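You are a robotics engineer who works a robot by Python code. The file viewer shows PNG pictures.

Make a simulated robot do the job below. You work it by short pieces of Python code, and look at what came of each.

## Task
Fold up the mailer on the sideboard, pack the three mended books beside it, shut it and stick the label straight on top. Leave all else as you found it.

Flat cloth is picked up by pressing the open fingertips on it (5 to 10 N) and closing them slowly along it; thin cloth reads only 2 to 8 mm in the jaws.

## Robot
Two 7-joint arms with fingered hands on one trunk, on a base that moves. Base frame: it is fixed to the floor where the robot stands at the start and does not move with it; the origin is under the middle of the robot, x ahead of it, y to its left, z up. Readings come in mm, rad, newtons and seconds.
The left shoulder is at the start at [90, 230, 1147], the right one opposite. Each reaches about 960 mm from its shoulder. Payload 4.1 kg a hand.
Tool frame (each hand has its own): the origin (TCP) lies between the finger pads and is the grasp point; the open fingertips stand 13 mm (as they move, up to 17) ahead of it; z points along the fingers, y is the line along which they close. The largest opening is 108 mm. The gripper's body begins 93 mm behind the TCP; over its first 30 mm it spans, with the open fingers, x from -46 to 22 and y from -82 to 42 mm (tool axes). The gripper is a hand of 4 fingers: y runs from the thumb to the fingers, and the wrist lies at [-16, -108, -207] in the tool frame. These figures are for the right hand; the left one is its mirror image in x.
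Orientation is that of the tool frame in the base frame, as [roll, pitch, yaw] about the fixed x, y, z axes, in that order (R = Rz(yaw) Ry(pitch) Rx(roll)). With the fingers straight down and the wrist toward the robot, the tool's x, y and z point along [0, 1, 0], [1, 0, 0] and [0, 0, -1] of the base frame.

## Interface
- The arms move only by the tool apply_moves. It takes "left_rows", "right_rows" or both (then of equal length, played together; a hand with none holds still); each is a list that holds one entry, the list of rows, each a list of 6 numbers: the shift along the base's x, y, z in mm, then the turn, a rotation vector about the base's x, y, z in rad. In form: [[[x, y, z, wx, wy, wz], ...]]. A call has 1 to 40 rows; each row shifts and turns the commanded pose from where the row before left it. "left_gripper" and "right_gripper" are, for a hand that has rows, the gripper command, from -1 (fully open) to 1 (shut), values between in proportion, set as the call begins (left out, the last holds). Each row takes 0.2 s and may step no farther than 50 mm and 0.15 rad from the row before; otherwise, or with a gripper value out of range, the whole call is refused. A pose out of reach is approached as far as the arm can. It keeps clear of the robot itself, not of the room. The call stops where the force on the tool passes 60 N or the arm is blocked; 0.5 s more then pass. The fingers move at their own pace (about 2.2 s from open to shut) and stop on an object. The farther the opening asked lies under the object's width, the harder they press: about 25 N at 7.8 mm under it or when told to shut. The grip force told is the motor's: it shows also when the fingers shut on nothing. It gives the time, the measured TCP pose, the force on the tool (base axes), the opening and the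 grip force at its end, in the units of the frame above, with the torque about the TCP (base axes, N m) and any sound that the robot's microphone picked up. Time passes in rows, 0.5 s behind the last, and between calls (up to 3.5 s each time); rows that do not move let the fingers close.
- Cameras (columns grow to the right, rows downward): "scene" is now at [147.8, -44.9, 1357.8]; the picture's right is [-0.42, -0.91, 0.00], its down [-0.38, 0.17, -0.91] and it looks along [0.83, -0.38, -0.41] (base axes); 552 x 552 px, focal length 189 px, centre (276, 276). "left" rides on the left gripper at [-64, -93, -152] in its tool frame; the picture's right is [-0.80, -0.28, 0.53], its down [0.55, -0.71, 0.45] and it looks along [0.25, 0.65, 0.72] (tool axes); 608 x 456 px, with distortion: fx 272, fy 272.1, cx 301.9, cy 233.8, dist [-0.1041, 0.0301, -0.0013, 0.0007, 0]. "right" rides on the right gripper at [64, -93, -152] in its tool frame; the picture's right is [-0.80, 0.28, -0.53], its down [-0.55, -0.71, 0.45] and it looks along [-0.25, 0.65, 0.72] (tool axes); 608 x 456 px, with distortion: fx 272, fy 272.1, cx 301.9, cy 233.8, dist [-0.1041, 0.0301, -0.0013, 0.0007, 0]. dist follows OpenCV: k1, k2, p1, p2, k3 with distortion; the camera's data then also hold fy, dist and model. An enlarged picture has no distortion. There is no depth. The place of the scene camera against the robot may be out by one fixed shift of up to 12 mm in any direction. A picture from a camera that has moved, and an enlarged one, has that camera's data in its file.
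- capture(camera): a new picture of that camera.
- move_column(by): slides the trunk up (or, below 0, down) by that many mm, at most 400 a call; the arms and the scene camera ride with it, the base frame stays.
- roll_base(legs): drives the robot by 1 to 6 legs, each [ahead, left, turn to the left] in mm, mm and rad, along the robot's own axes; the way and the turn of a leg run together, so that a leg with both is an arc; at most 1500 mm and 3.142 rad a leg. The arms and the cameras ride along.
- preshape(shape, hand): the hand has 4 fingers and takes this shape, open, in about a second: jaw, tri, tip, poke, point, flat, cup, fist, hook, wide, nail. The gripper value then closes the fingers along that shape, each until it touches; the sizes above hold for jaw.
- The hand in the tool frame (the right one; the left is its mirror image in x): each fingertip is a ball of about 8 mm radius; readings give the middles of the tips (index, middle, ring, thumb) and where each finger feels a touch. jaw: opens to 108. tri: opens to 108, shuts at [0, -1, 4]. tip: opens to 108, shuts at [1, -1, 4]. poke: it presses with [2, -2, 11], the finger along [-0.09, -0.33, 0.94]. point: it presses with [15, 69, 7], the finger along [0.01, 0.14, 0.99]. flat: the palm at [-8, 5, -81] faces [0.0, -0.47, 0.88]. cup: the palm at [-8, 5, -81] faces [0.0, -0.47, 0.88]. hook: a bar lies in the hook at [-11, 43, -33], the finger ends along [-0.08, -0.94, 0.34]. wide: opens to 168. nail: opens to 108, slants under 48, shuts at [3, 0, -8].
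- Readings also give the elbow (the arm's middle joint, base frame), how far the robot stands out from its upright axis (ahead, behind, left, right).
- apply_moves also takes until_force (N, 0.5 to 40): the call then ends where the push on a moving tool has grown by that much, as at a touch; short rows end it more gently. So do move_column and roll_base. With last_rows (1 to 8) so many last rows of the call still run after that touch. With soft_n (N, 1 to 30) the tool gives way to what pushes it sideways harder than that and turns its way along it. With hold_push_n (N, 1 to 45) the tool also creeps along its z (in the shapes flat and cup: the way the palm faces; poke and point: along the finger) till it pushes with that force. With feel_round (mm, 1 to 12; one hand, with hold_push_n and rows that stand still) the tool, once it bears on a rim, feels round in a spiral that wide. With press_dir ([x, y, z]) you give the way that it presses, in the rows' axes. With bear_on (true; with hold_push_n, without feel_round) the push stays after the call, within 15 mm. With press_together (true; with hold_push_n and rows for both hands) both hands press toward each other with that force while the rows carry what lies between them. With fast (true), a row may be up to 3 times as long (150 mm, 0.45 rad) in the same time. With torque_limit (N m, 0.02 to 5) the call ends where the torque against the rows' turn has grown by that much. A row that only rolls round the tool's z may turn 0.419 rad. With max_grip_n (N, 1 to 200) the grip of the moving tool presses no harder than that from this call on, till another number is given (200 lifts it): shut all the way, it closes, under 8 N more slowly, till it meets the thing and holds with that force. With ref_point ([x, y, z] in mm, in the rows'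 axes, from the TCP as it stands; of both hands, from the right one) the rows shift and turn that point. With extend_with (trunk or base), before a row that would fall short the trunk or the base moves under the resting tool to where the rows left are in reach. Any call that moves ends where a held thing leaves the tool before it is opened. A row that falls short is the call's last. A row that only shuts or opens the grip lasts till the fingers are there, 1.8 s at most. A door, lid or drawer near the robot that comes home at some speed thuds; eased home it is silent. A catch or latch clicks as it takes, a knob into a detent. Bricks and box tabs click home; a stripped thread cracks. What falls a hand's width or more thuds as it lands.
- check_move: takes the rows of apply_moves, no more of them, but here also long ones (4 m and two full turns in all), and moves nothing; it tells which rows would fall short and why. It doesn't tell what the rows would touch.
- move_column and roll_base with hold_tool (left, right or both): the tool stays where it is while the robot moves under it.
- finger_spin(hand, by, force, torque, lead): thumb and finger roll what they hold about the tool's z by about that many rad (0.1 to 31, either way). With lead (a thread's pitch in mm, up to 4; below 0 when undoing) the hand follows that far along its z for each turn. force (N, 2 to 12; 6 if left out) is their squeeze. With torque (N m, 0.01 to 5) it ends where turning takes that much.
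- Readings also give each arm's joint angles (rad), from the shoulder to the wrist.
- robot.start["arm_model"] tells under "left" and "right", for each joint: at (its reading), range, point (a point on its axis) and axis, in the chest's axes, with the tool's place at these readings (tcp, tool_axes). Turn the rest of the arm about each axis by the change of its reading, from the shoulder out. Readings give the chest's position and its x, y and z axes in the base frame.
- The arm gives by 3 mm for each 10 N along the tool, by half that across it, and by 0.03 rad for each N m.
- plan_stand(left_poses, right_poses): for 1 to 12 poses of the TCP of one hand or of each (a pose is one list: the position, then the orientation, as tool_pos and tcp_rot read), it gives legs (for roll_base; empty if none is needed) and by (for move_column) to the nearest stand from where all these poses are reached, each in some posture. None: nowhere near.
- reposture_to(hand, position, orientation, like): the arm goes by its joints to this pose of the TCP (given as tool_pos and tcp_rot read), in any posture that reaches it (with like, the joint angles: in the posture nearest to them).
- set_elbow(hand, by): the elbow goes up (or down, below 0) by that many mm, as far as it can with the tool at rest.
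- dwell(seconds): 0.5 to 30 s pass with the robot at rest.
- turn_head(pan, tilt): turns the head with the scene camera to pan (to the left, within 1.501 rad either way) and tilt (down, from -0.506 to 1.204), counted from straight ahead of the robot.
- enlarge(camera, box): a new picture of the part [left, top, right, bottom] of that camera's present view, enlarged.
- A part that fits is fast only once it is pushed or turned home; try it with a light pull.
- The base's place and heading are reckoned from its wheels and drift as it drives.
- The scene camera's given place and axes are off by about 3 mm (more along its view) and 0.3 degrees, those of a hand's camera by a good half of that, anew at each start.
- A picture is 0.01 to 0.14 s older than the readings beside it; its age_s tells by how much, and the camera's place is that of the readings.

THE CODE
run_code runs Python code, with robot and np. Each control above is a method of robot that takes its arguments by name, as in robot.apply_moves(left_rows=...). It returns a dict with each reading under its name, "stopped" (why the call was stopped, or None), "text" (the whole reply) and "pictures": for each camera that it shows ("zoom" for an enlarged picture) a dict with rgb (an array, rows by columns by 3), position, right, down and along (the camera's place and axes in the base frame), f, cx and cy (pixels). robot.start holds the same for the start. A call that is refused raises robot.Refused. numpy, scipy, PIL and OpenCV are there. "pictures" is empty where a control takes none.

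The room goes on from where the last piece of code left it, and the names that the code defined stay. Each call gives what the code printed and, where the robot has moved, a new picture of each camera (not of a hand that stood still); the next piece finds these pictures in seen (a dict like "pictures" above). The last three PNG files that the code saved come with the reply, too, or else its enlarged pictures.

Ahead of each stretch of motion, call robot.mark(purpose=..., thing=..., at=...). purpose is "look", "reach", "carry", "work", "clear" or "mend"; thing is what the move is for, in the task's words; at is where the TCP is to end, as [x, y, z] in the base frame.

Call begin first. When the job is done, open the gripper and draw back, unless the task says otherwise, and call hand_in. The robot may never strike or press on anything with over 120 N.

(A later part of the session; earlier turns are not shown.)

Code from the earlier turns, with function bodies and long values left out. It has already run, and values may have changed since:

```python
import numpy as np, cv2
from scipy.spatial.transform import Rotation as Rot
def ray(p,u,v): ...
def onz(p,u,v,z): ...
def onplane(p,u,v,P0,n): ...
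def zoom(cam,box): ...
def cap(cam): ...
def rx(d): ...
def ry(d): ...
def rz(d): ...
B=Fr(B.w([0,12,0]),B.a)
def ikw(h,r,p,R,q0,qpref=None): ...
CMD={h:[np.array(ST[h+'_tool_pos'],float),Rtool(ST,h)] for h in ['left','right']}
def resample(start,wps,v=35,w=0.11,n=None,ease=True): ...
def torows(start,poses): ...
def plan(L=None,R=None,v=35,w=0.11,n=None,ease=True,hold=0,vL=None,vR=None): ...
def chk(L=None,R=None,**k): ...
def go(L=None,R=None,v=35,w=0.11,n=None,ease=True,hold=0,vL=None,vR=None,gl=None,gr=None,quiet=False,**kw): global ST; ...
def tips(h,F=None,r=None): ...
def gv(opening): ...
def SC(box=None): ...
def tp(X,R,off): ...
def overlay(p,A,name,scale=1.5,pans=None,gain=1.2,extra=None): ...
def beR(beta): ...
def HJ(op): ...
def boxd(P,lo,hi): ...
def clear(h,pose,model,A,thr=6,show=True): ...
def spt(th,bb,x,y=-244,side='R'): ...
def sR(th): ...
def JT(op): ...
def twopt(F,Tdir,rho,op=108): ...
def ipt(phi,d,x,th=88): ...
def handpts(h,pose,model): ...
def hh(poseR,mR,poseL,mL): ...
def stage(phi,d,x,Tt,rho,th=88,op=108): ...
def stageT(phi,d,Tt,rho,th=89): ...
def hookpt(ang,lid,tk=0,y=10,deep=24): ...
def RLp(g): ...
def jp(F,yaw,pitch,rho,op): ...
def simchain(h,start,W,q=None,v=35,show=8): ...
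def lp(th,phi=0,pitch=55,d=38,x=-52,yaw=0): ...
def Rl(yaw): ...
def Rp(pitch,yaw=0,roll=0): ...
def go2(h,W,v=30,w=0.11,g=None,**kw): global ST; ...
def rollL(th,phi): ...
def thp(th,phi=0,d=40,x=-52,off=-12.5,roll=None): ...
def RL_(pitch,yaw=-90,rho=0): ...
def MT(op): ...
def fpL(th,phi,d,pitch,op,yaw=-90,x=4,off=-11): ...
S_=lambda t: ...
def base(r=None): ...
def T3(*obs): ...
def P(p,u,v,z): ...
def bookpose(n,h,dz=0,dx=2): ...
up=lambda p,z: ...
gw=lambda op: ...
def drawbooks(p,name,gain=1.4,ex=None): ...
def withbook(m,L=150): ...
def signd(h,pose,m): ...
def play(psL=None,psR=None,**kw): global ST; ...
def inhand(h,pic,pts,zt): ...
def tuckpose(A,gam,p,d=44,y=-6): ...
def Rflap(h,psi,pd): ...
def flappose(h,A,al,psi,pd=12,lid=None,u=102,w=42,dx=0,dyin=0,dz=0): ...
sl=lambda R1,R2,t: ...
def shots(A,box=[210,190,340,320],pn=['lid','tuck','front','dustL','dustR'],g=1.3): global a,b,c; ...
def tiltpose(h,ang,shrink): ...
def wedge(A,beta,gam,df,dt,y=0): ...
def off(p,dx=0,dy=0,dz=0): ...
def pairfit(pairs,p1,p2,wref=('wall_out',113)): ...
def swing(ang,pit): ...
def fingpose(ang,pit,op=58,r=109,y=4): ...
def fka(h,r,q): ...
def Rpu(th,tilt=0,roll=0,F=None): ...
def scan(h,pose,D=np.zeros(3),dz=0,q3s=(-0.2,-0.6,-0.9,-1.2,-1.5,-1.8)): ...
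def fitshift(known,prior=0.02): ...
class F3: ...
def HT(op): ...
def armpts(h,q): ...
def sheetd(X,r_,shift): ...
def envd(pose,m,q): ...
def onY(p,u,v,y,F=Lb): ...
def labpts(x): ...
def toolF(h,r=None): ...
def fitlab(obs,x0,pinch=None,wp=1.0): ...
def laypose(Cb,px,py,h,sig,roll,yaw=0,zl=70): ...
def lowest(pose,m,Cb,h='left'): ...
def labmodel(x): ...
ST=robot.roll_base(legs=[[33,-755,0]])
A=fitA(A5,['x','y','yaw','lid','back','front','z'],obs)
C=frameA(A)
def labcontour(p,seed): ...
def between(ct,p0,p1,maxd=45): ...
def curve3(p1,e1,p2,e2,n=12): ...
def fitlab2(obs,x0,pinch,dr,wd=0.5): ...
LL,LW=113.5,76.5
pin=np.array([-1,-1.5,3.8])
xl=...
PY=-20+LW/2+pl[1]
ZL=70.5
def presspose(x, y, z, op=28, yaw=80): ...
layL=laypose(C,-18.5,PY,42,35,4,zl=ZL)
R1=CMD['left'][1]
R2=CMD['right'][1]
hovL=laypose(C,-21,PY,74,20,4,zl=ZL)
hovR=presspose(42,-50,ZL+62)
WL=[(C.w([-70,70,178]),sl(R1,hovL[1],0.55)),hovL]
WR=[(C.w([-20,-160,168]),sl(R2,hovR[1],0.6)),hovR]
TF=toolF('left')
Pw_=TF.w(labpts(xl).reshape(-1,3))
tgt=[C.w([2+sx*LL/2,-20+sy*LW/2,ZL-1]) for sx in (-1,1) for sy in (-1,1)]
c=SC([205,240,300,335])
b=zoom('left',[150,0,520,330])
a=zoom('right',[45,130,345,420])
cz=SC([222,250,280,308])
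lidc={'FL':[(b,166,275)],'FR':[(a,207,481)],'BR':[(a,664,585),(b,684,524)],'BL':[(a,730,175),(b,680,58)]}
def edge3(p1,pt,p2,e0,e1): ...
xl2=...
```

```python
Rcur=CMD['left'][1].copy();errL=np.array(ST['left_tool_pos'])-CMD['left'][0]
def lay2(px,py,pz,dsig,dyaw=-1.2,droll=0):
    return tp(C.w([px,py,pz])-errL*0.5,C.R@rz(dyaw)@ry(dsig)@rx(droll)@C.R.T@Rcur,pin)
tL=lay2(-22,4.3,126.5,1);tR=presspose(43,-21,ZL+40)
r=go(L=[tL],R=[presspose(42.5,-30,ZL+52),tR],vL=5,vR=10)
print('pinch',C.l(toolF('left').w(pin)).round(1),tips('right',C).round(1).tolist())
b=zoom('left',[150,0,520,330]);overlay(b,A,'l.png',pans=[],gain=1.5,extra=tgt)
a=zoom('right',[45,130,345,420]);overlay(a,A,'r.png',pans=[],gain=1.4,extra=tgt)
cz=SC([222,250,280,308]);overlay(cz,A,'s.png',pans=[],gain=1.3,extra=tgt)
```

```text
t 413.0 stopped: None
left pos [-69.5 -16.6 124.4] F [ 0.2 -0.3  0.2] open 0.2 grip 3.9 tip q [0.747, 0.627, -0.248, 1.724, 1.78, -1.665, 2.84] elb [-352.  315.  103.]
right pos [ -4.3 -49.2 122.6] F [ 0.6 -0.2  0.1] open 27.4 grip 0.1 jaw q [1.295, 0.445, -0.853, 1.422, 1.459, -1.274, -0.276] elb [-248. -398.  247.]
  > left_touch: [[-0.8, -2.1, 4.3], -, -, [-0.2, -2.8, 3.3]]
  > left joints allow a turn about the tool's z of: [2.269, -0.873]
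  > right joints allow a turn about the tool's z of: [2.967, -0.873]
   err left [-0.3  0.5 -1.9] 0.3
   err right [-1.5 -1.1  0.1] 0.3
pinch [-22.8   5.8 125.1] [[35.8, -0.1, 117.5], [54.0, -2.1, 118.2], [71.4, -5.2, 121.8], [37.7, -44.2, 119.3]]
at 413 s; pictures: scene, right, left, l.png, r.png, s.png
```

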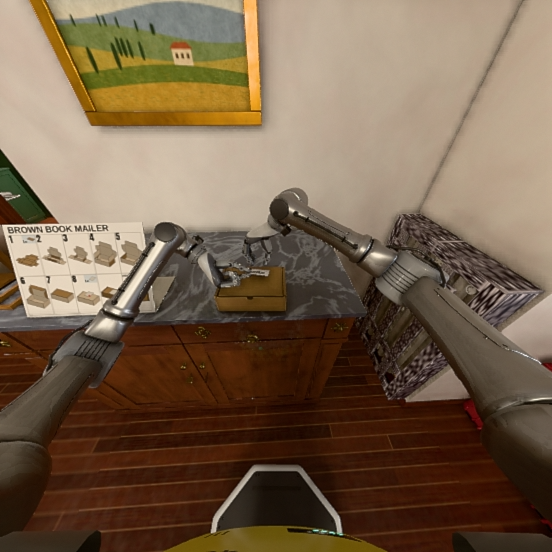

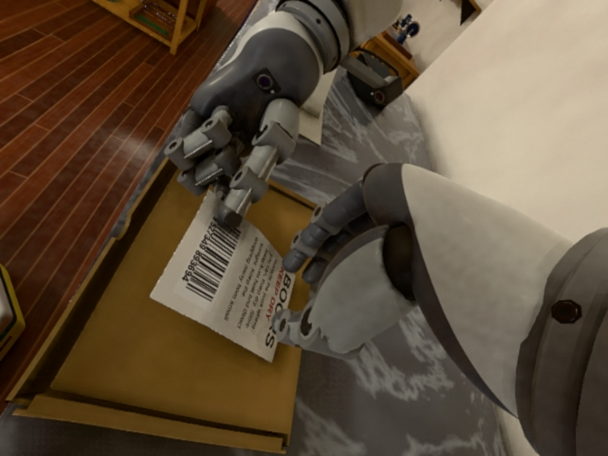

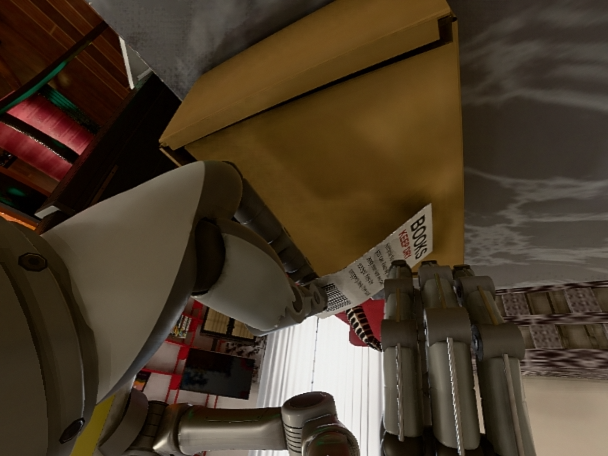

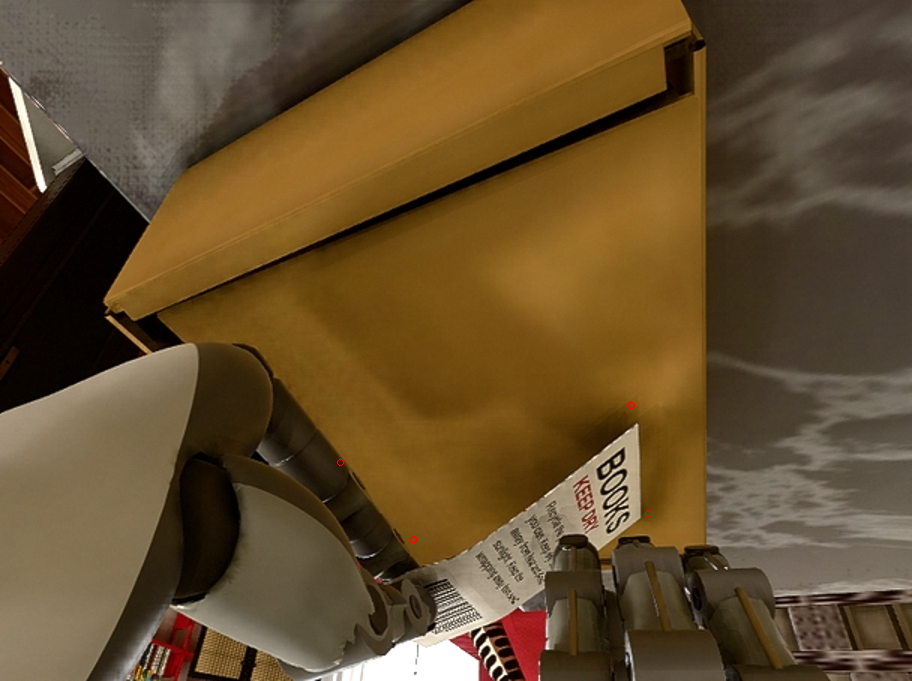

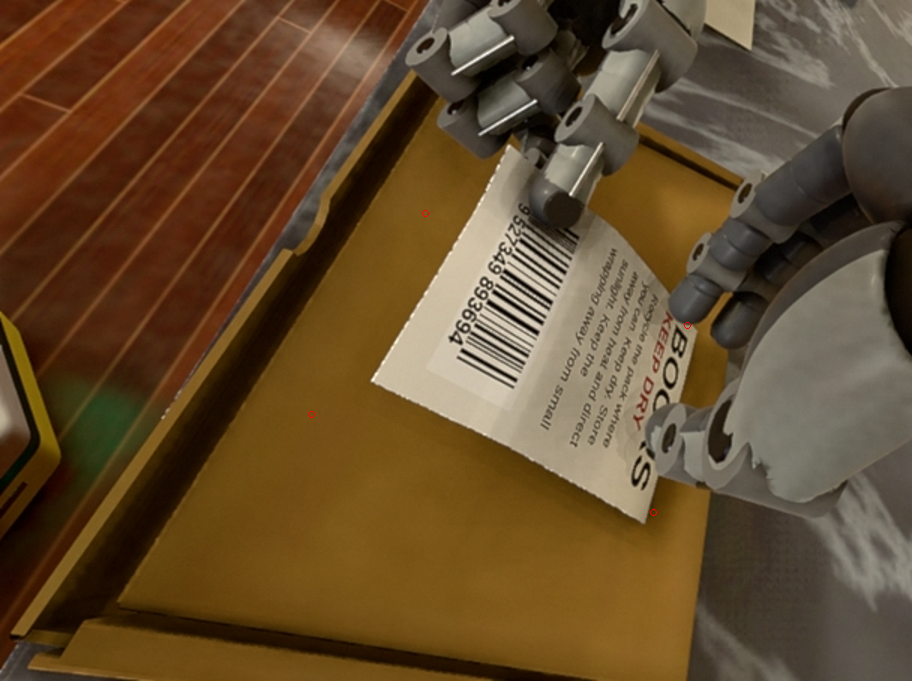

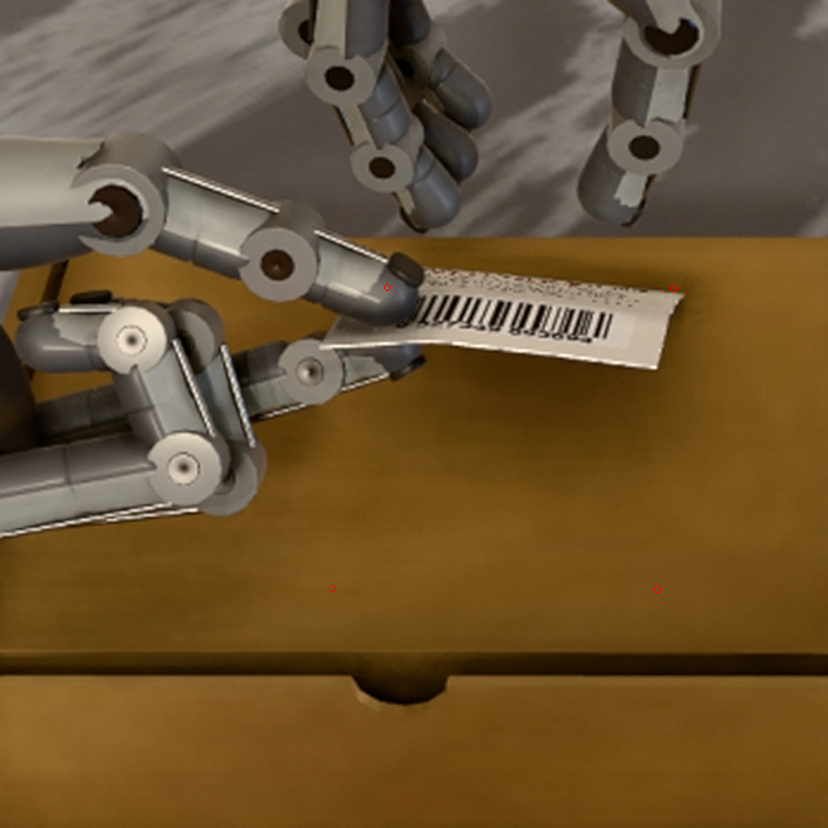

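```python
pts={}
for nm,ob in (('BR',[(cz,684,294),(a,645,523),(b,641,517)]),('FR',[(cz,657,368),(a,371,380)]),('FL',[(cz,319,347),(a,507,145)])):
    X,e=T3(*ob);pts[nm]=C.l(X);print(nm,C.l(X).round(1),e)
pts['BL']=C.l(edge3(b,(638,423),a,(645,523),(684,385)));print('BL',pts['BL'].round(1))
print('R1',C.l(edge3(cz,(670,314),a,(470,427),(500,443))).round(1))
for k,(p,q_) in {'far edge':('BR','BL'),'front edge':('FR','FL')}.items():
    d=pts[q_]-pts[p];print(k,'yaw',np.degrees(np.arctan2(-d[0],d[1])).round(1),'roll',np.degrees(np.arctan2(d[2],d[1])).round(1))
for k,(p,q_) in {'right edge':('FR','BR'),'left edge':('FL','BL')}.items():
    d=pts[q_]-pts[p];print(k,'yaw',np.degrees(np.arctan2(d[1],d[0])).round(1),np.linalg.norm(d).round(1))
e0,e1=[C.l(onz(a,u/1.5,v/1.5,1014+71.5)) for u,v in ((688,675),(710,490))];print('lid back edge',e0.round(1),e1.round(1))
e0,e1=[C.l(onz(a,u/1.5,v/1.5,1014+66.5)) for u,v in ((117,603),(420,120))];print('lid front edge',e0.round(1),e1.round(1))
```

```text
BR [ 55.9 -61.6  69.5] [0.7, 0.8, 0.6]
FR [-43.4 -59.9 128. ] [0.7, 0.7]
FL [-39.7  16.2 130. ] [1.0, 1.0]
BL [59.7 24.9 82.3]
R1 [-231.4  -72.6  297.1]
far edge yaw -2.5 roll 8.4
front edge yaw -2.8 roll 1.5
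right edge yaw -1.0 115.3
left edge yaw 5.0 110.6
lid back edge [  80.7 -102.8   71.5] [ 79.7 -45.6  71.5]
lid front edge [ -71.5 -107.8   66.5] [-73.4  58.3  66.5]
at 413 s; pictures: none, as the robot has not moved
```

```python
lL=lay2(-18,5,114.5,15,dyaw=-0.5)
print(lowest(lL,HT(0),C))
pR=presspose(41.5,-21,ZL-4)
robot.mark(purpose='work',thing='label',at=pR[0].tolist())
psL=resample(CMD['left'],[lL],n=10);psR=resample(CMD['right'],[presspose(41.5,-21,ZL+5)],n=10,ease=False)+resample(presspose(41.5,-21,ZL+5),[pR],n=5,ease=False)
psL=psL+[psL[-1]]*5
print(robot.check_move(left_rows=[torows(CMD['left'],psL)],right_rows=[torows(CMD['right'],psR)])['text'])
r=play(psL=psL,psR=psR,until_force=5)
print('pinch',C.l(toolF('left').w(pin)).round(1),tips('right',C).round(1).tolist())
b=zoom('left',[150,0,520,330]);overlay(b,A,'l.png',pans=[],gain=1.5,extra=tgt)
a=zoom('right',[45,130,345,420]);overlay(a,A,'r.png',pans=[],gain=1.4,extra=tgt)
cz=SC([222,250,280,308]);overlay(cz,A,'s.png',pans=[],gain=1.3,extra=tgt)
```

```text
{'index': 6, 'middle': 16, 'ring': 32, 'thumb': 39, 'palm': 21, 'side': 46, 'cam': 94, 'camb': 80}
every row is in reach
left fingertips at the last pose, as now bent (base frame): [[657.0, -270.0, 1123.0], [629.0, -214.0, 1140.0], [616.0, -212.0, 1154.0], [663.0, -267.0, 1133.0]]
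right fingertips at the last pose, as now bent (base frame): [[712.0, -257.0, 1088.0], [729.0, -253.0, 1089.0], [747.0, -251.0, 1093.0], [727.0, -298.0, 1090.0]]
t 416.3 stopped: stopped in row 14 (right hand): the force on the tool changed by as much as was asked; the commanded pose now lies on the row's line, as far along as the tool got
left pos [-64.3 -17.5 114. ] F [ 0.4  0.2 -0.8] open 0.2 grip 4.8 tip q [0.834, 0.682, -0.379, 1.566, 1.965, -1.658, 2.925] elb [-330.  320.  139.]
right pos [ -3.6 -48.2  85. ] F [ 0.3 -0.9  1.5] open 27.9 grip 0.1 jaw q [1.246, 0.428, -0.874, 1.41, 1.424, -1.234, -0.305] elb [-253. -402.  226.]
  > left_touch: [[-2.4, -1.9, 3.6], -, -, [-1.3, -3.1, 2.9]]
  > right_touch: [[6.6, 22.3, 12.9], [-14.0, 19.0, 12.9], -, -]
  > left joints allow a turn about the tool's z of: [6.283, -0.698]
  > right joints allow a turn about the tool's z of: [2.967, -0.873]
  > stopped in row 14 (right hand): the force on the tool changed by as much as was asked; the commanded pose now lies on the row's line, as far along as the tool got
pinch [-17.5   5.  114.2] [[35.9, 0.7, 81.3], [54.2, -2.5, 81.2], [72.0, -4.0, 84.3], [38.4, -43.1, 81.7]]
at 416 s; pictures: scene, right, left, l.png, r.png, s.png
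```

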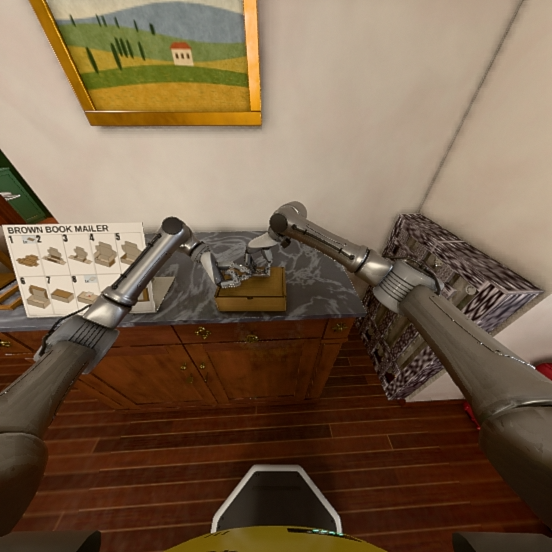

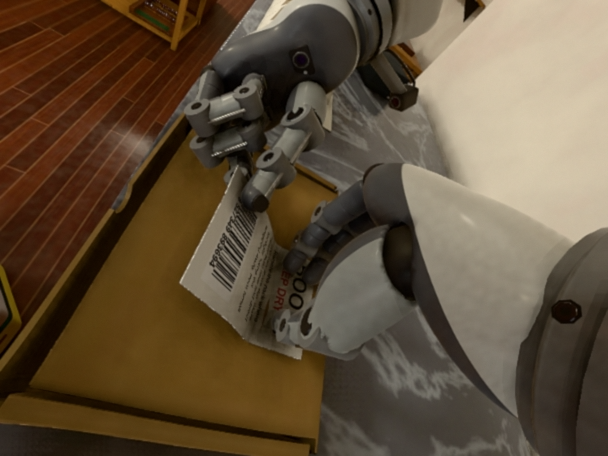

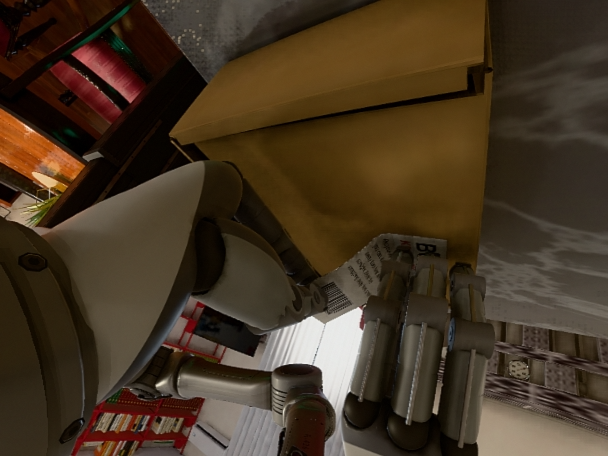

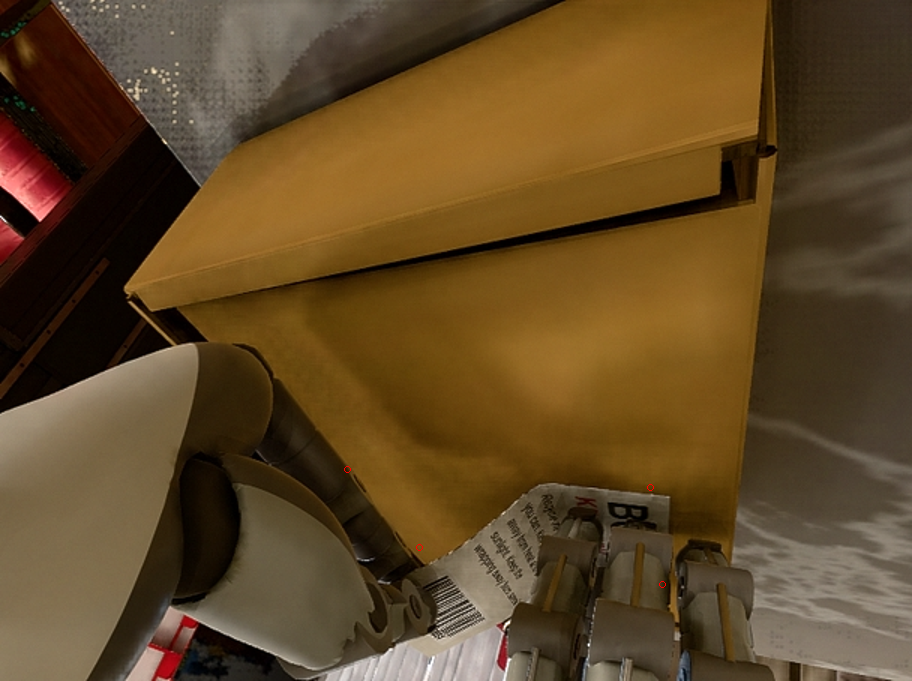

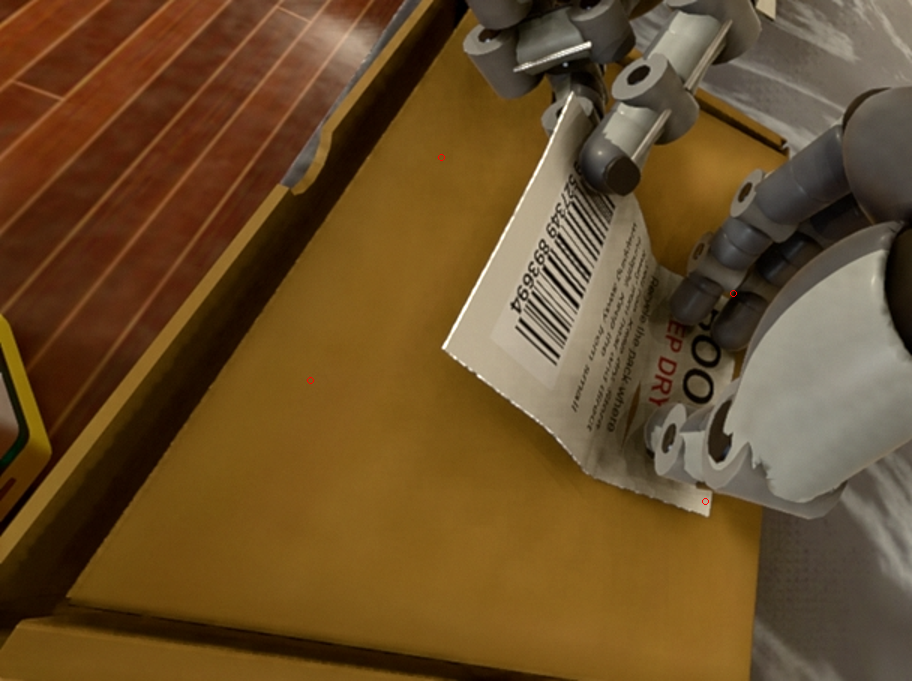

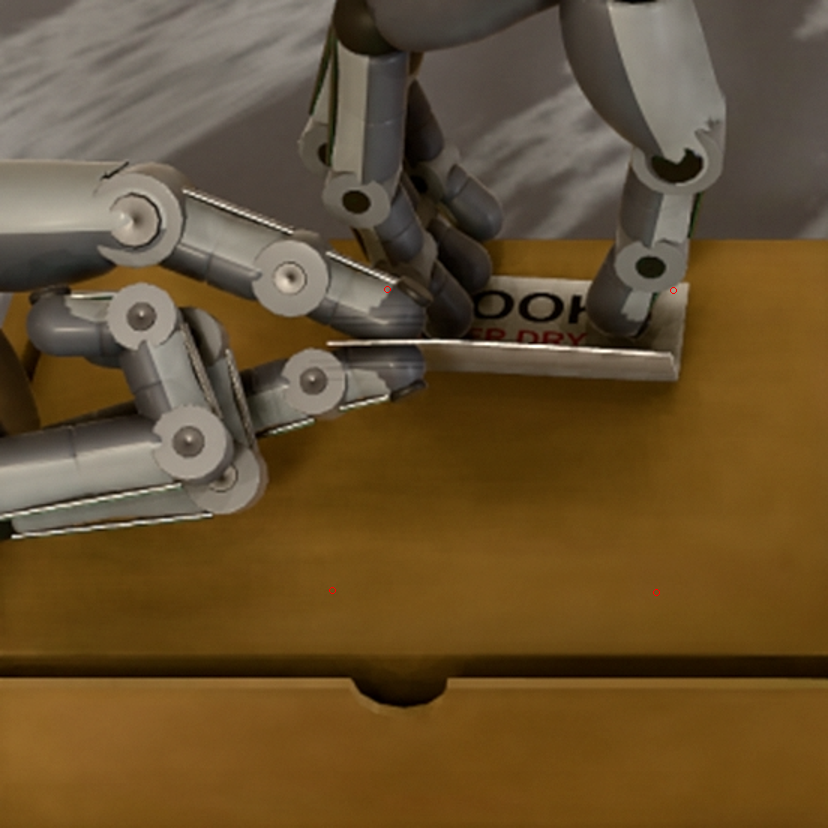

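```python
nl=C.R@np.array([-5/152,0,1.]);P0l=C.w([80,0,71.7])
def onlid(p,u,v,dz=0): return C.l(onplane(p,u/1.5,v/1.5,P0l+[0,0,dz],nl))
def ang(p,q_): d=q_-p;return round(float(np.degrees(np.arctan2(d[1],d[0]))),1)
for dz in (0,1.5):
    r0,r1=onlid(a,587,474,dz),onlid(a,710,517,dz);l0,l1=onlid(b,540,484,dz),onlid(b,670,494,dz);f0,f1=onlid(cz,689,283,dz),onlid(cz,490,277,dz);h0=onlid(cz,678,380,dz)
    print(r0.round(1),r1.round(1),ang(r0,r1),'|',l0.round(1),l1.round(1),ang(l0,l1),'|',f0.round(1),f1.round(1),round(ang(f0,f1)-90,1),'|',h0.round(1),ang(h0,f0))
print('box: lid right edge',ang(onlid(a,67,599),onlid(a,560,678)),'lid left edge',ang(onlid(b,178,308),onlid(b,755,203)),'back edge',ang(onlid(cz,820,239),onlid(cz,340,239))-90,'front',ang(onlid(cz,820,657),onlid(cz,10,655))-90)
```

```text
[ 19.  -60.6  69.7] [ 60.2 -62.7  71. ] -2.9 | [25.4 16.9 69.9] [63.9 18.1 71.2] 1.7 | [ 60.2 -62.5  71. ] [62.3 -9.1 71.1] -2.3 | [ 21.8 -60.7  69.8] -2.6
[ 18.5 -61.   71.2] [ 59.3 -63.1  72.5] -2.9 | [26.3 19.6 71.4] [64.1 20.7 72.7] 1.7 | [ 58.4 -62.5  72.5] [60.5 -9.3 72.6] -2.3 | [ 20.1 -60.8  71.2] -2.6
box: lid right edge -0.1 lid left edge 0.7 back edge 0.4000000000000057 front 0.20000000000000284
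at 416 s; pictures: none, as the robot has not moved
```

```python
print('FR',C.l(T3((cz,670,353),(a,442,348))[0]).round(1),'FL',C.l(T3((cz,327,343),(a,572,92))[0]).round(1))
r=go(R=[up(CMD['right'],6)],n=2,ease=False)
print(tips('right',C).round(1).tolist())
b=zoom('left',[290,150,500,330]);overlay(b,A,'l.png',pans=[],gain=1.5,extra=tgt)
a=zoom('right',[150,150,345,390]);overlay(a,A,'r.png',pans=[],gain=1.4,extra=tgt)
cz=SC([222,250,280,308]);overlay(cz,A,'s.png',pans=[],gain=1.3,extra=tgt)
```

```text
FR [-33.3 -61.3 125.4] FL [-30.   16.6 124.3]
t 417.2 stopped: None
right pos [ -4.6 -49.9  91.5] F [-0.1  0.3  0. ] open 27.7 grip 0.1 jaw q [1.253, 0.433, -0.871, 1.414, 1.429, -1.241, -0.3] elb [-253. -399.  231.]
  > left_touch: [[-2.1, -3.0, 4.0], -, -, [-0.9, -1.7, 3.0]]
  > right joints allow a turn about the tool's z of: [2.967, -0.873]
   err right [-1.  -1.7  0.5] 0.2
[[35.0, -1.0, 87.8], [53.7, -4.6, 86.7], [71.1, -5.8, 90.7], [37.4, -44.8, 88.2]]
at 417 s; pictures: scene, right, l.png, r.png, s.png
```

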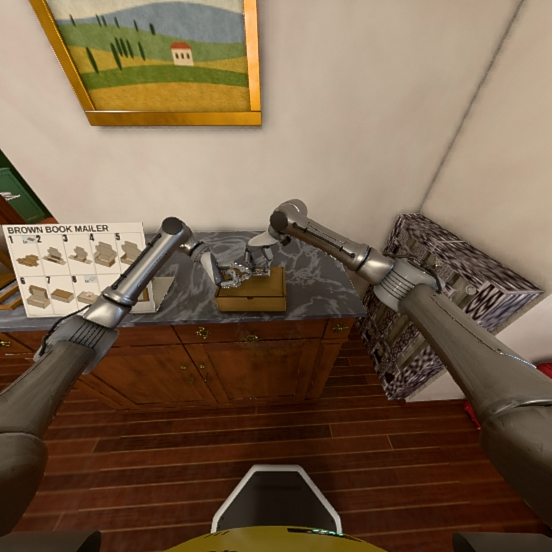

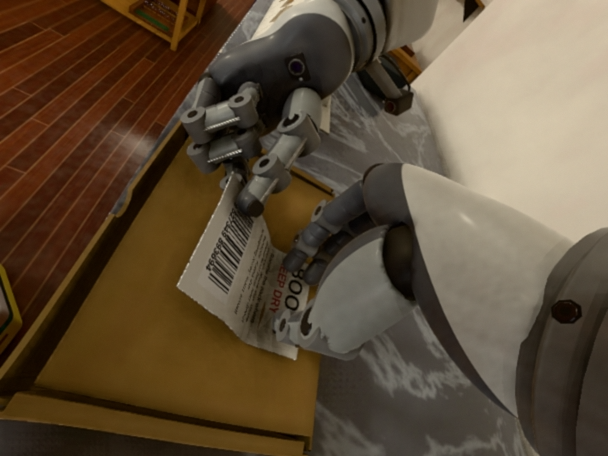

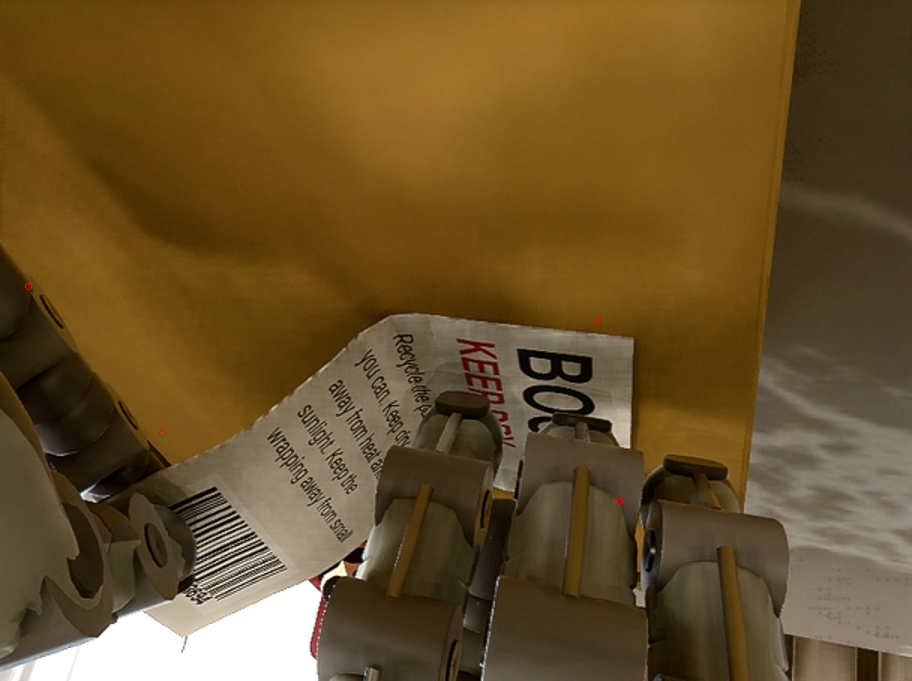

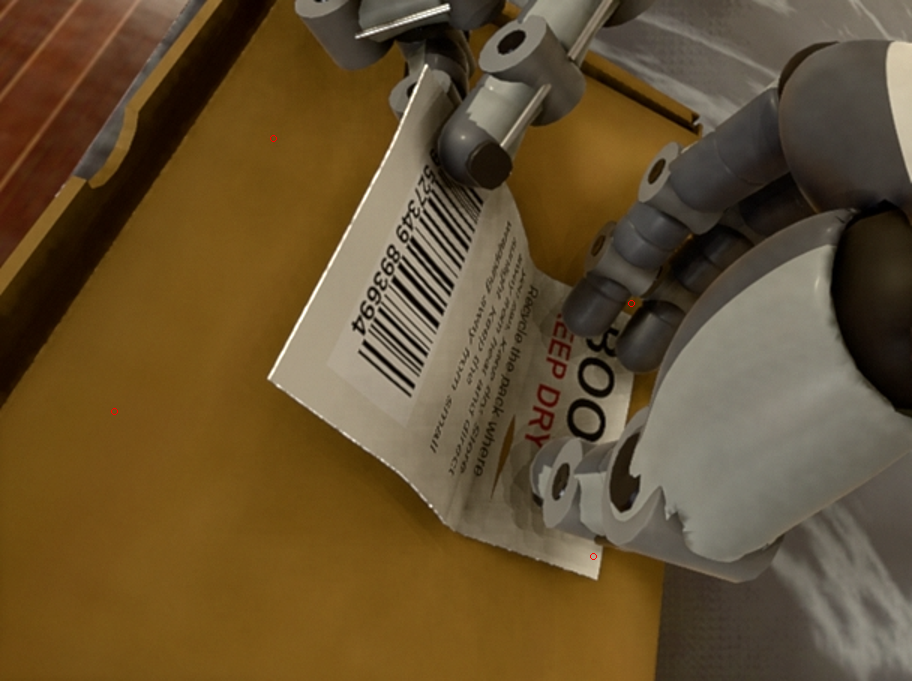

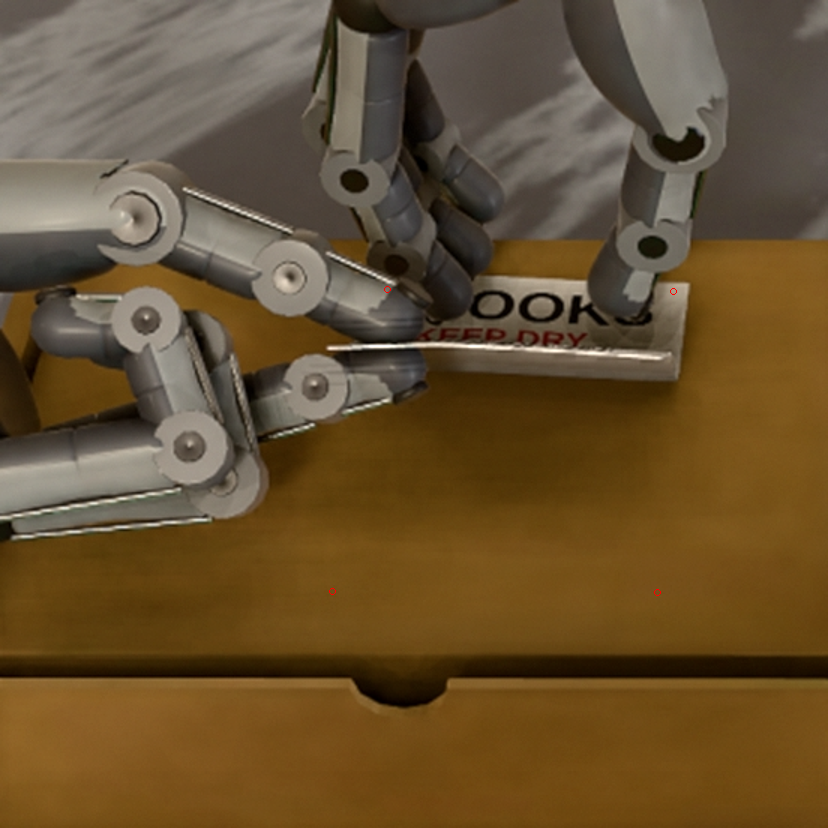

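```python
import inspect
from PIL import Image
def sv(p,name,s=1,gain=1):
    im=Image.fromarray(np.clip(p['rgb'].astype(float)*gain,0,255).astype(np.uint8))
    if s!=1: im=im.resize((int(im.width*s),int(im.height*s)),Image.LANCZOS)
    im.save(name)
ps_=SC([205,240,300,335]);sv(ps_,'s.png',1.5)
pl_=cap('left');sv(pl_,'l.png',1.5)
pr_=cap('right');sv(pr_,'r.png',1.5)
print(tips('left',C));print(tips('right',C))
print('left TCP',C.l(ST['left_tool_pos']),'\nRL in C',C.R.T@CMD['left'][1])
print('right TCP',C.l(ST['right_tool_pos']),'\nRR in C',C.R.T@CMD['right'][1])
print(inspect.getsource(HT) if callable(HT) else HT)
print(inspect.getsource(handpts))
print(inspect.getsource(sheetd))
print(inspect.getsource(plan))
```

```text
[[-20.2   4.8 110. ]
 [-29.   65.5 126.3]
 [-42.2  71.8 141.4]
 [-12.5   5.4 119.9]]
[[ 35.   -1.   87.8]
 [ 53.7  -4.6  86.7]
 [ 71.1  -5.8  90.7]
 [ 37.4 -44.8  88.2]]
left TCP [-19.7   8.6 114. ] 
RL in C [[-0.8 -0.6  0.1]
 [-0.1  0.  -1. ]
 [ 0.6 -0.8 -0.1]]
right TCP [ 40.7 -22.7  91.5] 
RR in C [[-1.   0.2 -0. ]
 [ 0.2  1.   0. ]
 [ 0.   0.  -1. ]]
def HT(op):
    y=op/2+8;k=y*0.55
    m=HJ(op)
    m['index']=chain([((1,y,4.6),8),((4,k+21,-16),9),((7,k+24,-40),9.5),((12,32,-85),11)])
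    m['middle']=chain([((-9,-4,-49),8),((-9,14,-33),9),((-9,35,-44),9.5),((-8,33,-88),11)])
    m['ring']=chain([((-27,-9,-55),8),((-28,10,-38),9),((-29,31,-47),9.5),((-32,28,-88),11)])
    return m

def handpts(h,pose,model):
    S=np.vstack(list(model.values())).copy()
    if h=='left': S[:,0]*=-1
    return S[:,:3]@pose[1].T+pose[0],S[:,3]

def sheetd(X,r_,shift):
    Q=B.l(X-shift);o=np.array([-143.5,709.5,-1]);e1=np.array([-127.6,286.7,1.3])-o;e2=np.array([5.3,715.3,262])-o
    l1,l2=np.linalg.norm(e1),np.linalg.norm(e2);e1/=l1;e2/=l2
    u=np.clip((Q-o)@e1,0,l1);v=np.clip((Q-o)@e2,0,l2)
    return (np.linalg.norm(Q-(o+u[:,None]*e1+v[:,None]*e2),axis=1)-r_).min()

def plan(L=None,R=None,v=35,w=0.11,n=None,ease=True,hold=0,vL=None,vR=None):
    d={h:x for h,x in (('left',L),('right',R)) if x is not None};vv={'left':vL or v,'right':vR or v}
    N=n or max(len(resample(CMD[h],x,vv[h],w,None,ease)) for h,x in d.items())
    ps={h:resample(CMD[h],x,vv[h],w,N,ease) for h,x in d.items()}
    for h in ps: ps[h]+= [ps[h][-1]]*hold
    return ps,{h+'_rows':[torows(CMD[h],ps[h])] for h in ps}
at 417 s; pictures: s.png, l.png, r.png
```

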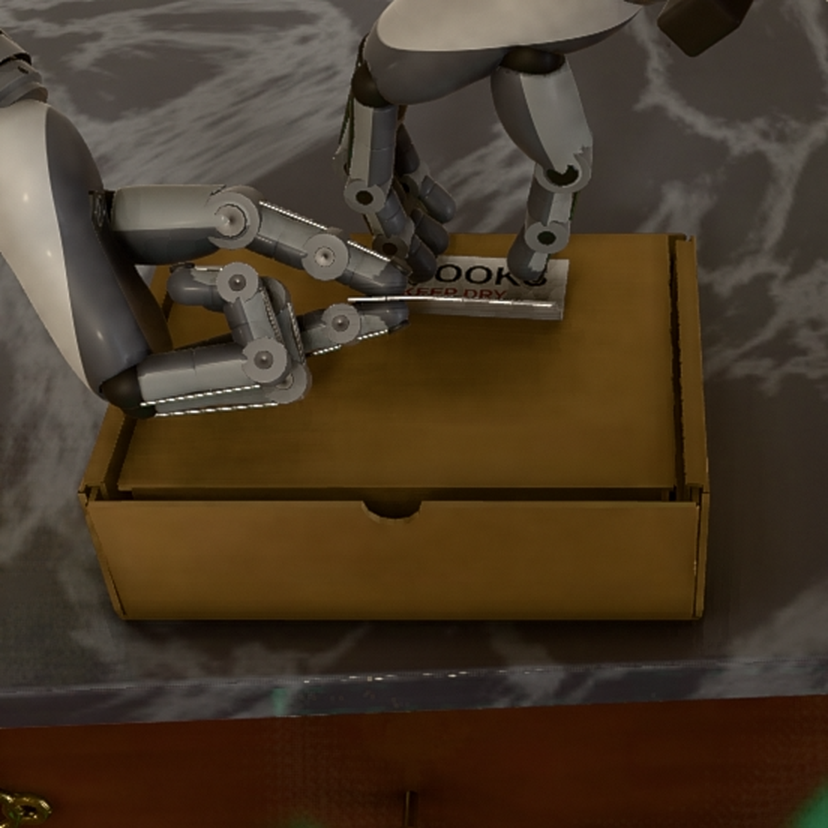

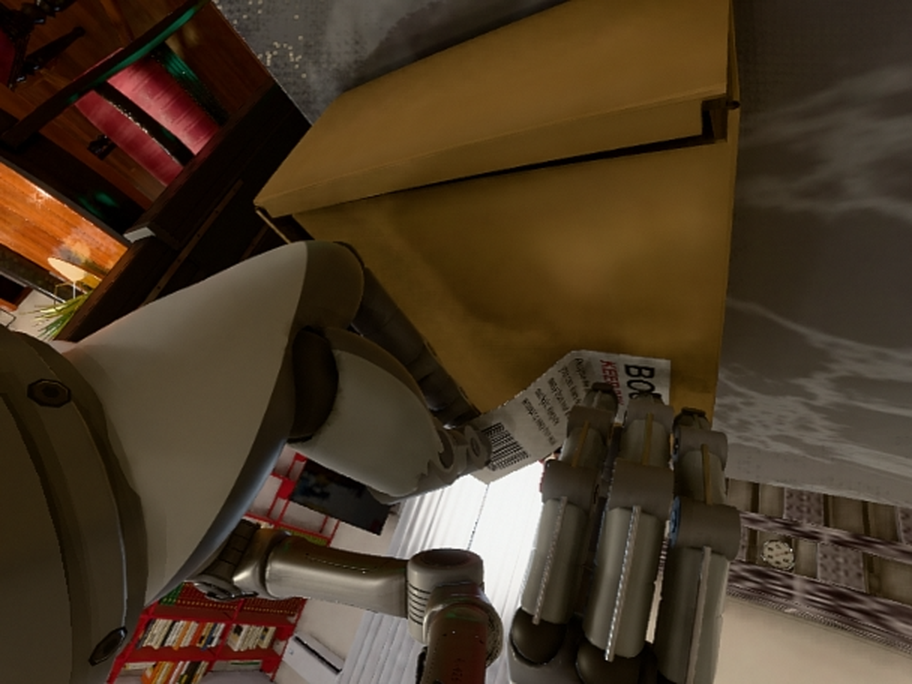

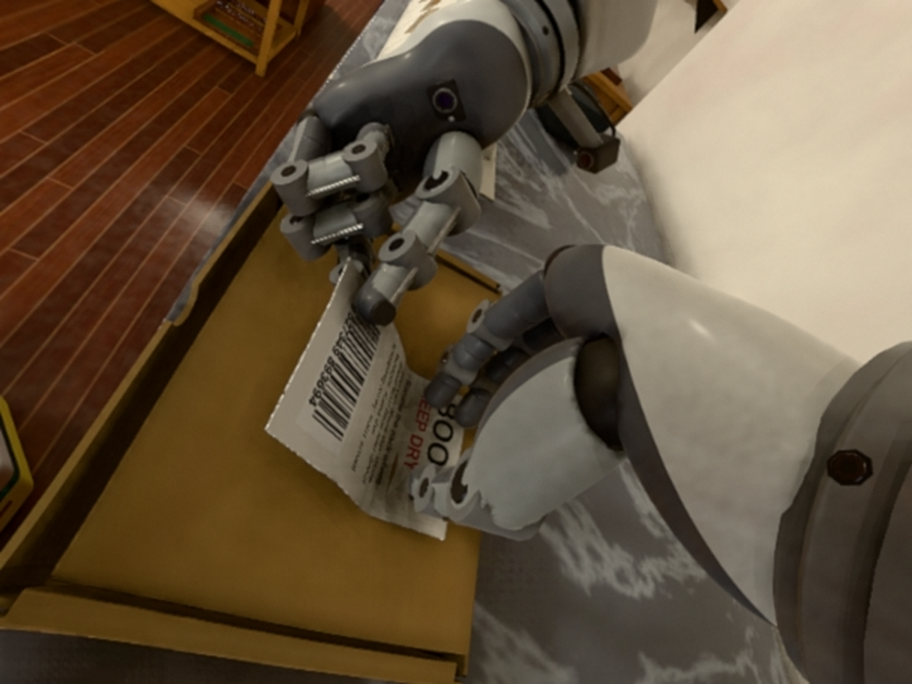

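```python
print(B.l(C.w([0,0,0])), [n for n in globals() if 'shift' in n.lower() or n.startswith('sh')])
print(np.round(C.R.T@CMD['left'][1],3))
```

```text
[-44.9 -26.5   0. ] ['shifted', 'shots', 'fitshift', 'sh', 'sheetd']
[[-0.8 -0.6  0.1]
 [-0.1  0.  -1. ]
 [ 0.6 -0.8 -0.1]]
at 417 s; pictures: none, as the robot has not moved
```

```python
np.set_printoptions(precision=2,suppress=True)
PL=tuple(CMD['left']);RLc=C.R.T@PL[1]
print(RLc)
def turnC(p,rv): return (p[0],C.R@Rot.from_rotvec(np.radians(rv)).as_matrix()@C.R.T@p[1])
yt=RLc[:,1]
W1=off(PL,*(-yt*6))
W2=off(W1,-16,26,6)
W3=turnC(off(W1,-70,60,35),[0,0,18])
W4=turnC(off(W1,-170,130,60),[0,0,50])
WL=[W1,W2,W3,W4]
ps=resample(CMD['left'],WL,30);q=np.array(ST['left_joint angles'])
for p,R in ps:
    q,e,an,pts=ikw('left',ST,p,R,q)
    S=armpts('left',q);X,r_=handpts('left',(p,R),HT(14))
    print(C.l(p).round(),np.round(q,2),round(e,1),'sign',round(sheetd(S[:,:3],S[:,3],0)),round(sheetd(X,r_,0)),'box',min(lowest((p,R),HT(14),C).values()),'hh',hh(CMD['right'],HJ(28),(p,R),HT(14)),'wr',C.l(pts[5]).round(),'elb',C.l(pts[3]).round())
chk(L=WL,v=30)
print(robot.start['arm_model']['left'].keys() if isinstance(robot.start['arm_model']['left'],dict) else '')
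```

```text
[[-0.77 -0.64  0.08]
 [-0.12  0.01 -0.99]
 [ 0.63 -0.77 -0.09]]
[-20.  15. 120.] [ 0.84  0.69 -0.37  1.56  1.97 -1.67  2.93] 0.0 sign 57 48 box 12 hh 23.0 wr [ 19. 217. 232.] elb [-287.  344.  141.]
[-34.  36. 126.] [ 0.8   0.74 -0.34  1.62  2.   -1.67  2.95] 0.0 sign 40 33 box 18 hh 45.0 wr [  2. 239. 237.] elb [-303.  365.  139.]
[-52.  47. 135.] [ 0.8   0.94 -0.49  1.77  2.12 -1.41  2.98] 0.0 sign 50 45 box 28 hh 64.0 wr [-36. 253. 247.] elb [-329.  419.  181.]
[-69.  58. 145.] [ 0.86  1.15 -0.67  1.9   2.25 -1.15  2.98] 0.0 sign 74 57 box 39 hh 84.0 wr [-74. 264. 256.] elb [-355.  460.  240.]
[-86.  69. 154.] [ 0.95  1.32 -0.85  2.03  2.34 -0.93  2.98] 0.0 sign 106 63 box 54 hh 105.0 wr [-113.  273.  265.] elb [-381.  483.  296.]
[-104.   82.  158.] [ 1.06  1.46 -1.04  2.15  2.41 -0.74  2.98] 0.0 sign 139 83 box 67 hh 127.0 wr [-151.  282.  270.] elb [-408.  496.  342.]
[-122.   94.  163.] [ 1.24  1.57 -1.27  2.26  2.46 -0.57  2.98] 0.0 sign 174 111 box 81 hh 149.0 wr [-189.  289.  274.] elb [-433.  501.  385.]
[-141.  107.  167.] [ 1.52  1.66 -1.62  2.36  2.5  -0.41  2.98] 0.0 sign 208 143 box 95 hh 172.0 wr [-226.  294.  279.] elb [-458.  500.  423.]
[-159.  120.  172.] [ 1.95  1.71 -2.1   2.45  2.53 -0.27  2.98] 0.0 sign 242 177 box 109 hh 195.0 wr [-263.  297.  283.] elb [-480.  495.  457.]
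[-177.  132.  176.] [ 2.34  1.7  -2.55  2.49  2.68 -0.16  2.86] 2.3 sign 272 211 box 124 hh 218.0 wr [-294.  301.  285.] elb [-498.  489.  483.]
[-186.  139.  179.] [ 2.33  1.74 -2.55  2.49  2.75 -0.16  2.79] 8.5 sign 276 227 box 132 hh 229.0 wr [-303.  307.  277.] elb [-508.  495.  473.]
11 rows; left hand would fall short: row 11 (row 11: joint 3, 4 at its end (1 is at the shoulder); short by 12.0 mm and 0.052 rad; another posture of the arm reaches the last pose; with extend_with the robot looks for a place from which the rows are in reach)
left fingertips at the last pose, as now bent (base frame): [[463.0, -193.0, 1187.0], [403.0, -178.0, 1205.0], [393.0, -187.0, 1219.0], [465.0, -185.0, 1198.0]]
dict_keys(['at', 'range', 'point', 'axis', 'slides', 'tcp', 'tool_axes'])
at 417 s; pictures: scene
```

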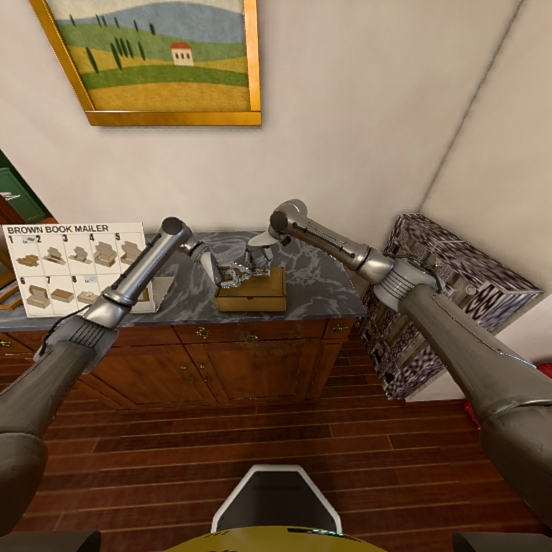

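```python
def rollT(p,a): return (p[0],p[1]@Rot.from_rotvec([0,0,np.radians(a)]).as_matrix())
def test(WL,v=30):
    ps=resample(CMD['left'],WL,v);q=np.array(ST['left_joint angles'])
    for p,R in ps:
        q,e,an,pts=ikw('left',ST,p,R,q)
        S=armpts('left',q);X,r_=handpts('left',(p,R),HT(14))
        print(C.l(p).round(),np.round(q,2),round(e,1),'sign',round(sheetd(S[:,:3],S[:,3],0)),round(sheetd(X,r_,0)),'box',min(lowest((p,R),HT(14),C).values()),'hh',hh(CMD['right'],HJ(28),(p,R),HT(14)),'wr',C.l(pts[5]).round(),'elb',C.l(pts[3]).round())
for sg in (1,-1):
    W2=rollT(off(W1,-16,24,6),sg*3)
    W3=turnC(rollT(off(W1,-70,50,35),sg*20),[0,0,6])
    W4=turnC(rollT(off(W1,-130,130,70),sg*55),[0,0,20])
    print(sg);test([W1,W2,W3,W4])
```

```text
1
[-20.  16. 120.] [ 0.84  0.69 -0.37  1.57  1.97 -1.67  2.92] 0.0 sign 57 48 box 12 hh 24.0 wr [ 17. 218. 233.] elb [-288.  346.  140.]
[-37.  35. 128.] [ 0.78  0.75 -0.33  1.68  1.96 -1.65  2.91] 0.0 sign 47 41 box 19 hh 48.0 wr [ -8. 237. 244.] elb [-307.  369.  137.]
[-56.  44. 138.] [ 0.72  0.8  -0.29  1.83  1.92 -1.59  2.93] 0.0 sign 65 60 box 28 hh 69.0 wr [-45. 245. 259.] elb [-329.  390.  132.]
[-75.  53. 148.] [ 0.65  0.85 -0.25  1.97  1.87 -1.53  2.94] 0.0 sign 92 81 box 38 hh 91.0 wr [-82. 252. 272.] elb [-352.  408.  129.]
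[-90.  64. 156.] [ 0.59  0.89 -0.2   2.09  1.81 -1.49  2.94] 0.0 sign 120 89 box 48 hh 110.0 wr [-115.  260.  283.] elb [-374.  424.  127.]
[-100.   78.  162.] [ 0.53  0.93 -0.16  2.18  1.75 -1.45  2.93] 0.0 sign 146 102 box 57 hh 125.0 wr [-144.  268.  291.] elb [-394.  438.  127.]
[-110.   91.  168.] [ 0.47  0.96 -0.11  2.27  1.68 -1.42  2.92] 0.0 sign 172 121 box 66 hh 141.0 wr [-172.  276.  298.] elb [-415.  450.  126.]
[-120.  105.  174.] [ 0.4   0.99 -0.05  2.35  1.61 -1.39  2.91] 0.0 sign 198 144 box 75 hh 158.0 wr [-201.  283.  303.] elb [-436.  460.  125.]
[-131.  118.  180.] [ 0.33  1.    0.    2.42  1.53 -1.36  2.89] 0.0 sign 223 158 box 86 hh 174.0 wr [-229.  290.  305.] elb [-459.  467.  121.]
[-141.  132.  186.] [ 0.25  1.01  0.06  2.49  1.45 -1.34  2.87] 0.0 sign 248 160 box 99 hh 189.0 wr [-256.  296.  306.] elb [-483.  472.  116.]
[-146.  139.  189.] [ 0.2   1.18  0.02  2.49  1.46 -1.14  2.84] 3.7 sign 253 162 box 106 hh 196.0 wr [-262.  304.  306.] elb [-506.  503.  167.]
-1
[-20.  15. 120.] [ 0.84  0.69 -0.37  1.55  1.98 -1.67  2.93] 0.0 sign 57 48 box 12 hh 23.0 wr [ 20. 218. 231.] elb [-286.  344.  141.]
[-36.  35. 127.] [ 0.82  0.75 -0.37  1.59  2.06 -1.68  2.98] 0.0 sign 39 31 box 20 hh 44.0 wr [  8. 238. 234.] elb [-298.  364.  145.]
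[-53.  43. 136.] [ 0.88  0.92 -0.57  1.63  2.28 -1.51  2.98] 0.0 sign 34 27 box 30 hh 62.0 wr [ -7. 250. 236.] elb [-309.  406.  194.]
[-70.  51. 145.] [ 0.94  1.05 -0.71  1.67  2.45 -1.4   2.98] 0.0 sign 34 29 box 44 hh 80.0 wr [-24. 261. 238.] elb [-321.  431.  233.]
[-86.  60. 154.] [ 0.99  1.14 -0.84  1.71  2.6  -1.33  2.98] 0.0 sign 39 34 box 62 hh 98.0 wr [-41. 273. 240.] elb [-333.  448.  265.]
[-96.  72. 159.] [ 1.01  1.2  -0.9   1.71  2.72 -1.3   2.98] 0.0 sign 40 34 box 74 hh 111.0 wr [-53. 289. 235.] elb [-344.  459.  281.]
[-105.   84.  165.] [ 1.03  1.26 -0.97  1.72  2.83 -1.28  2.98] 0.0 sign 45 32 box 84 hh 124.0 wr [-65. 305. 231.] elb [-356.  468.  295.]
[-114.   96.  170.] [ 0.94  1.28 -0.89  1.74  2.84 -1.29  2.98] 6.4 sign 51 31 box 94 hh 138.0 wr [-78. 322. 221.] elb [-373.  478.  284.]
[-123.  108.  175.] [ 0.83  1.3  -0.78  1.76  2.84 -1.29  2.98] 14.2 sign 58 39 box 99 hh 153.0 wr [-93. 337. 210.] elb [-392.  487.  269.]
[-132.  120.  181.] [ 0.72  1.31 -0.67  1.78  2.84 -1.28  2.98] 22.2 sign 65 53 box 105 hh 168.0 wr [-109.  352.  199.] elb [-412.  495.  254.]
[-141.  133.  186.] [ 0.6   1.31 -0.56  1.81  2.84 -1.28  2.98] 30.4 sign 74 70 box 113 hh 183.0 wr [-126.  365.  188.] elb [-433.  501.  240.]
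[-146.  139.  189.] [ 0.54  1.31 -0.51  1.82  2.84 -1.27  2.98] 34.6 sign 79 79 box 117 hh 190.0 wr [-135.  372.  182.] elb [-444.  504.  233.]
at 417 s; pictures: none, as the robot has not moved
```

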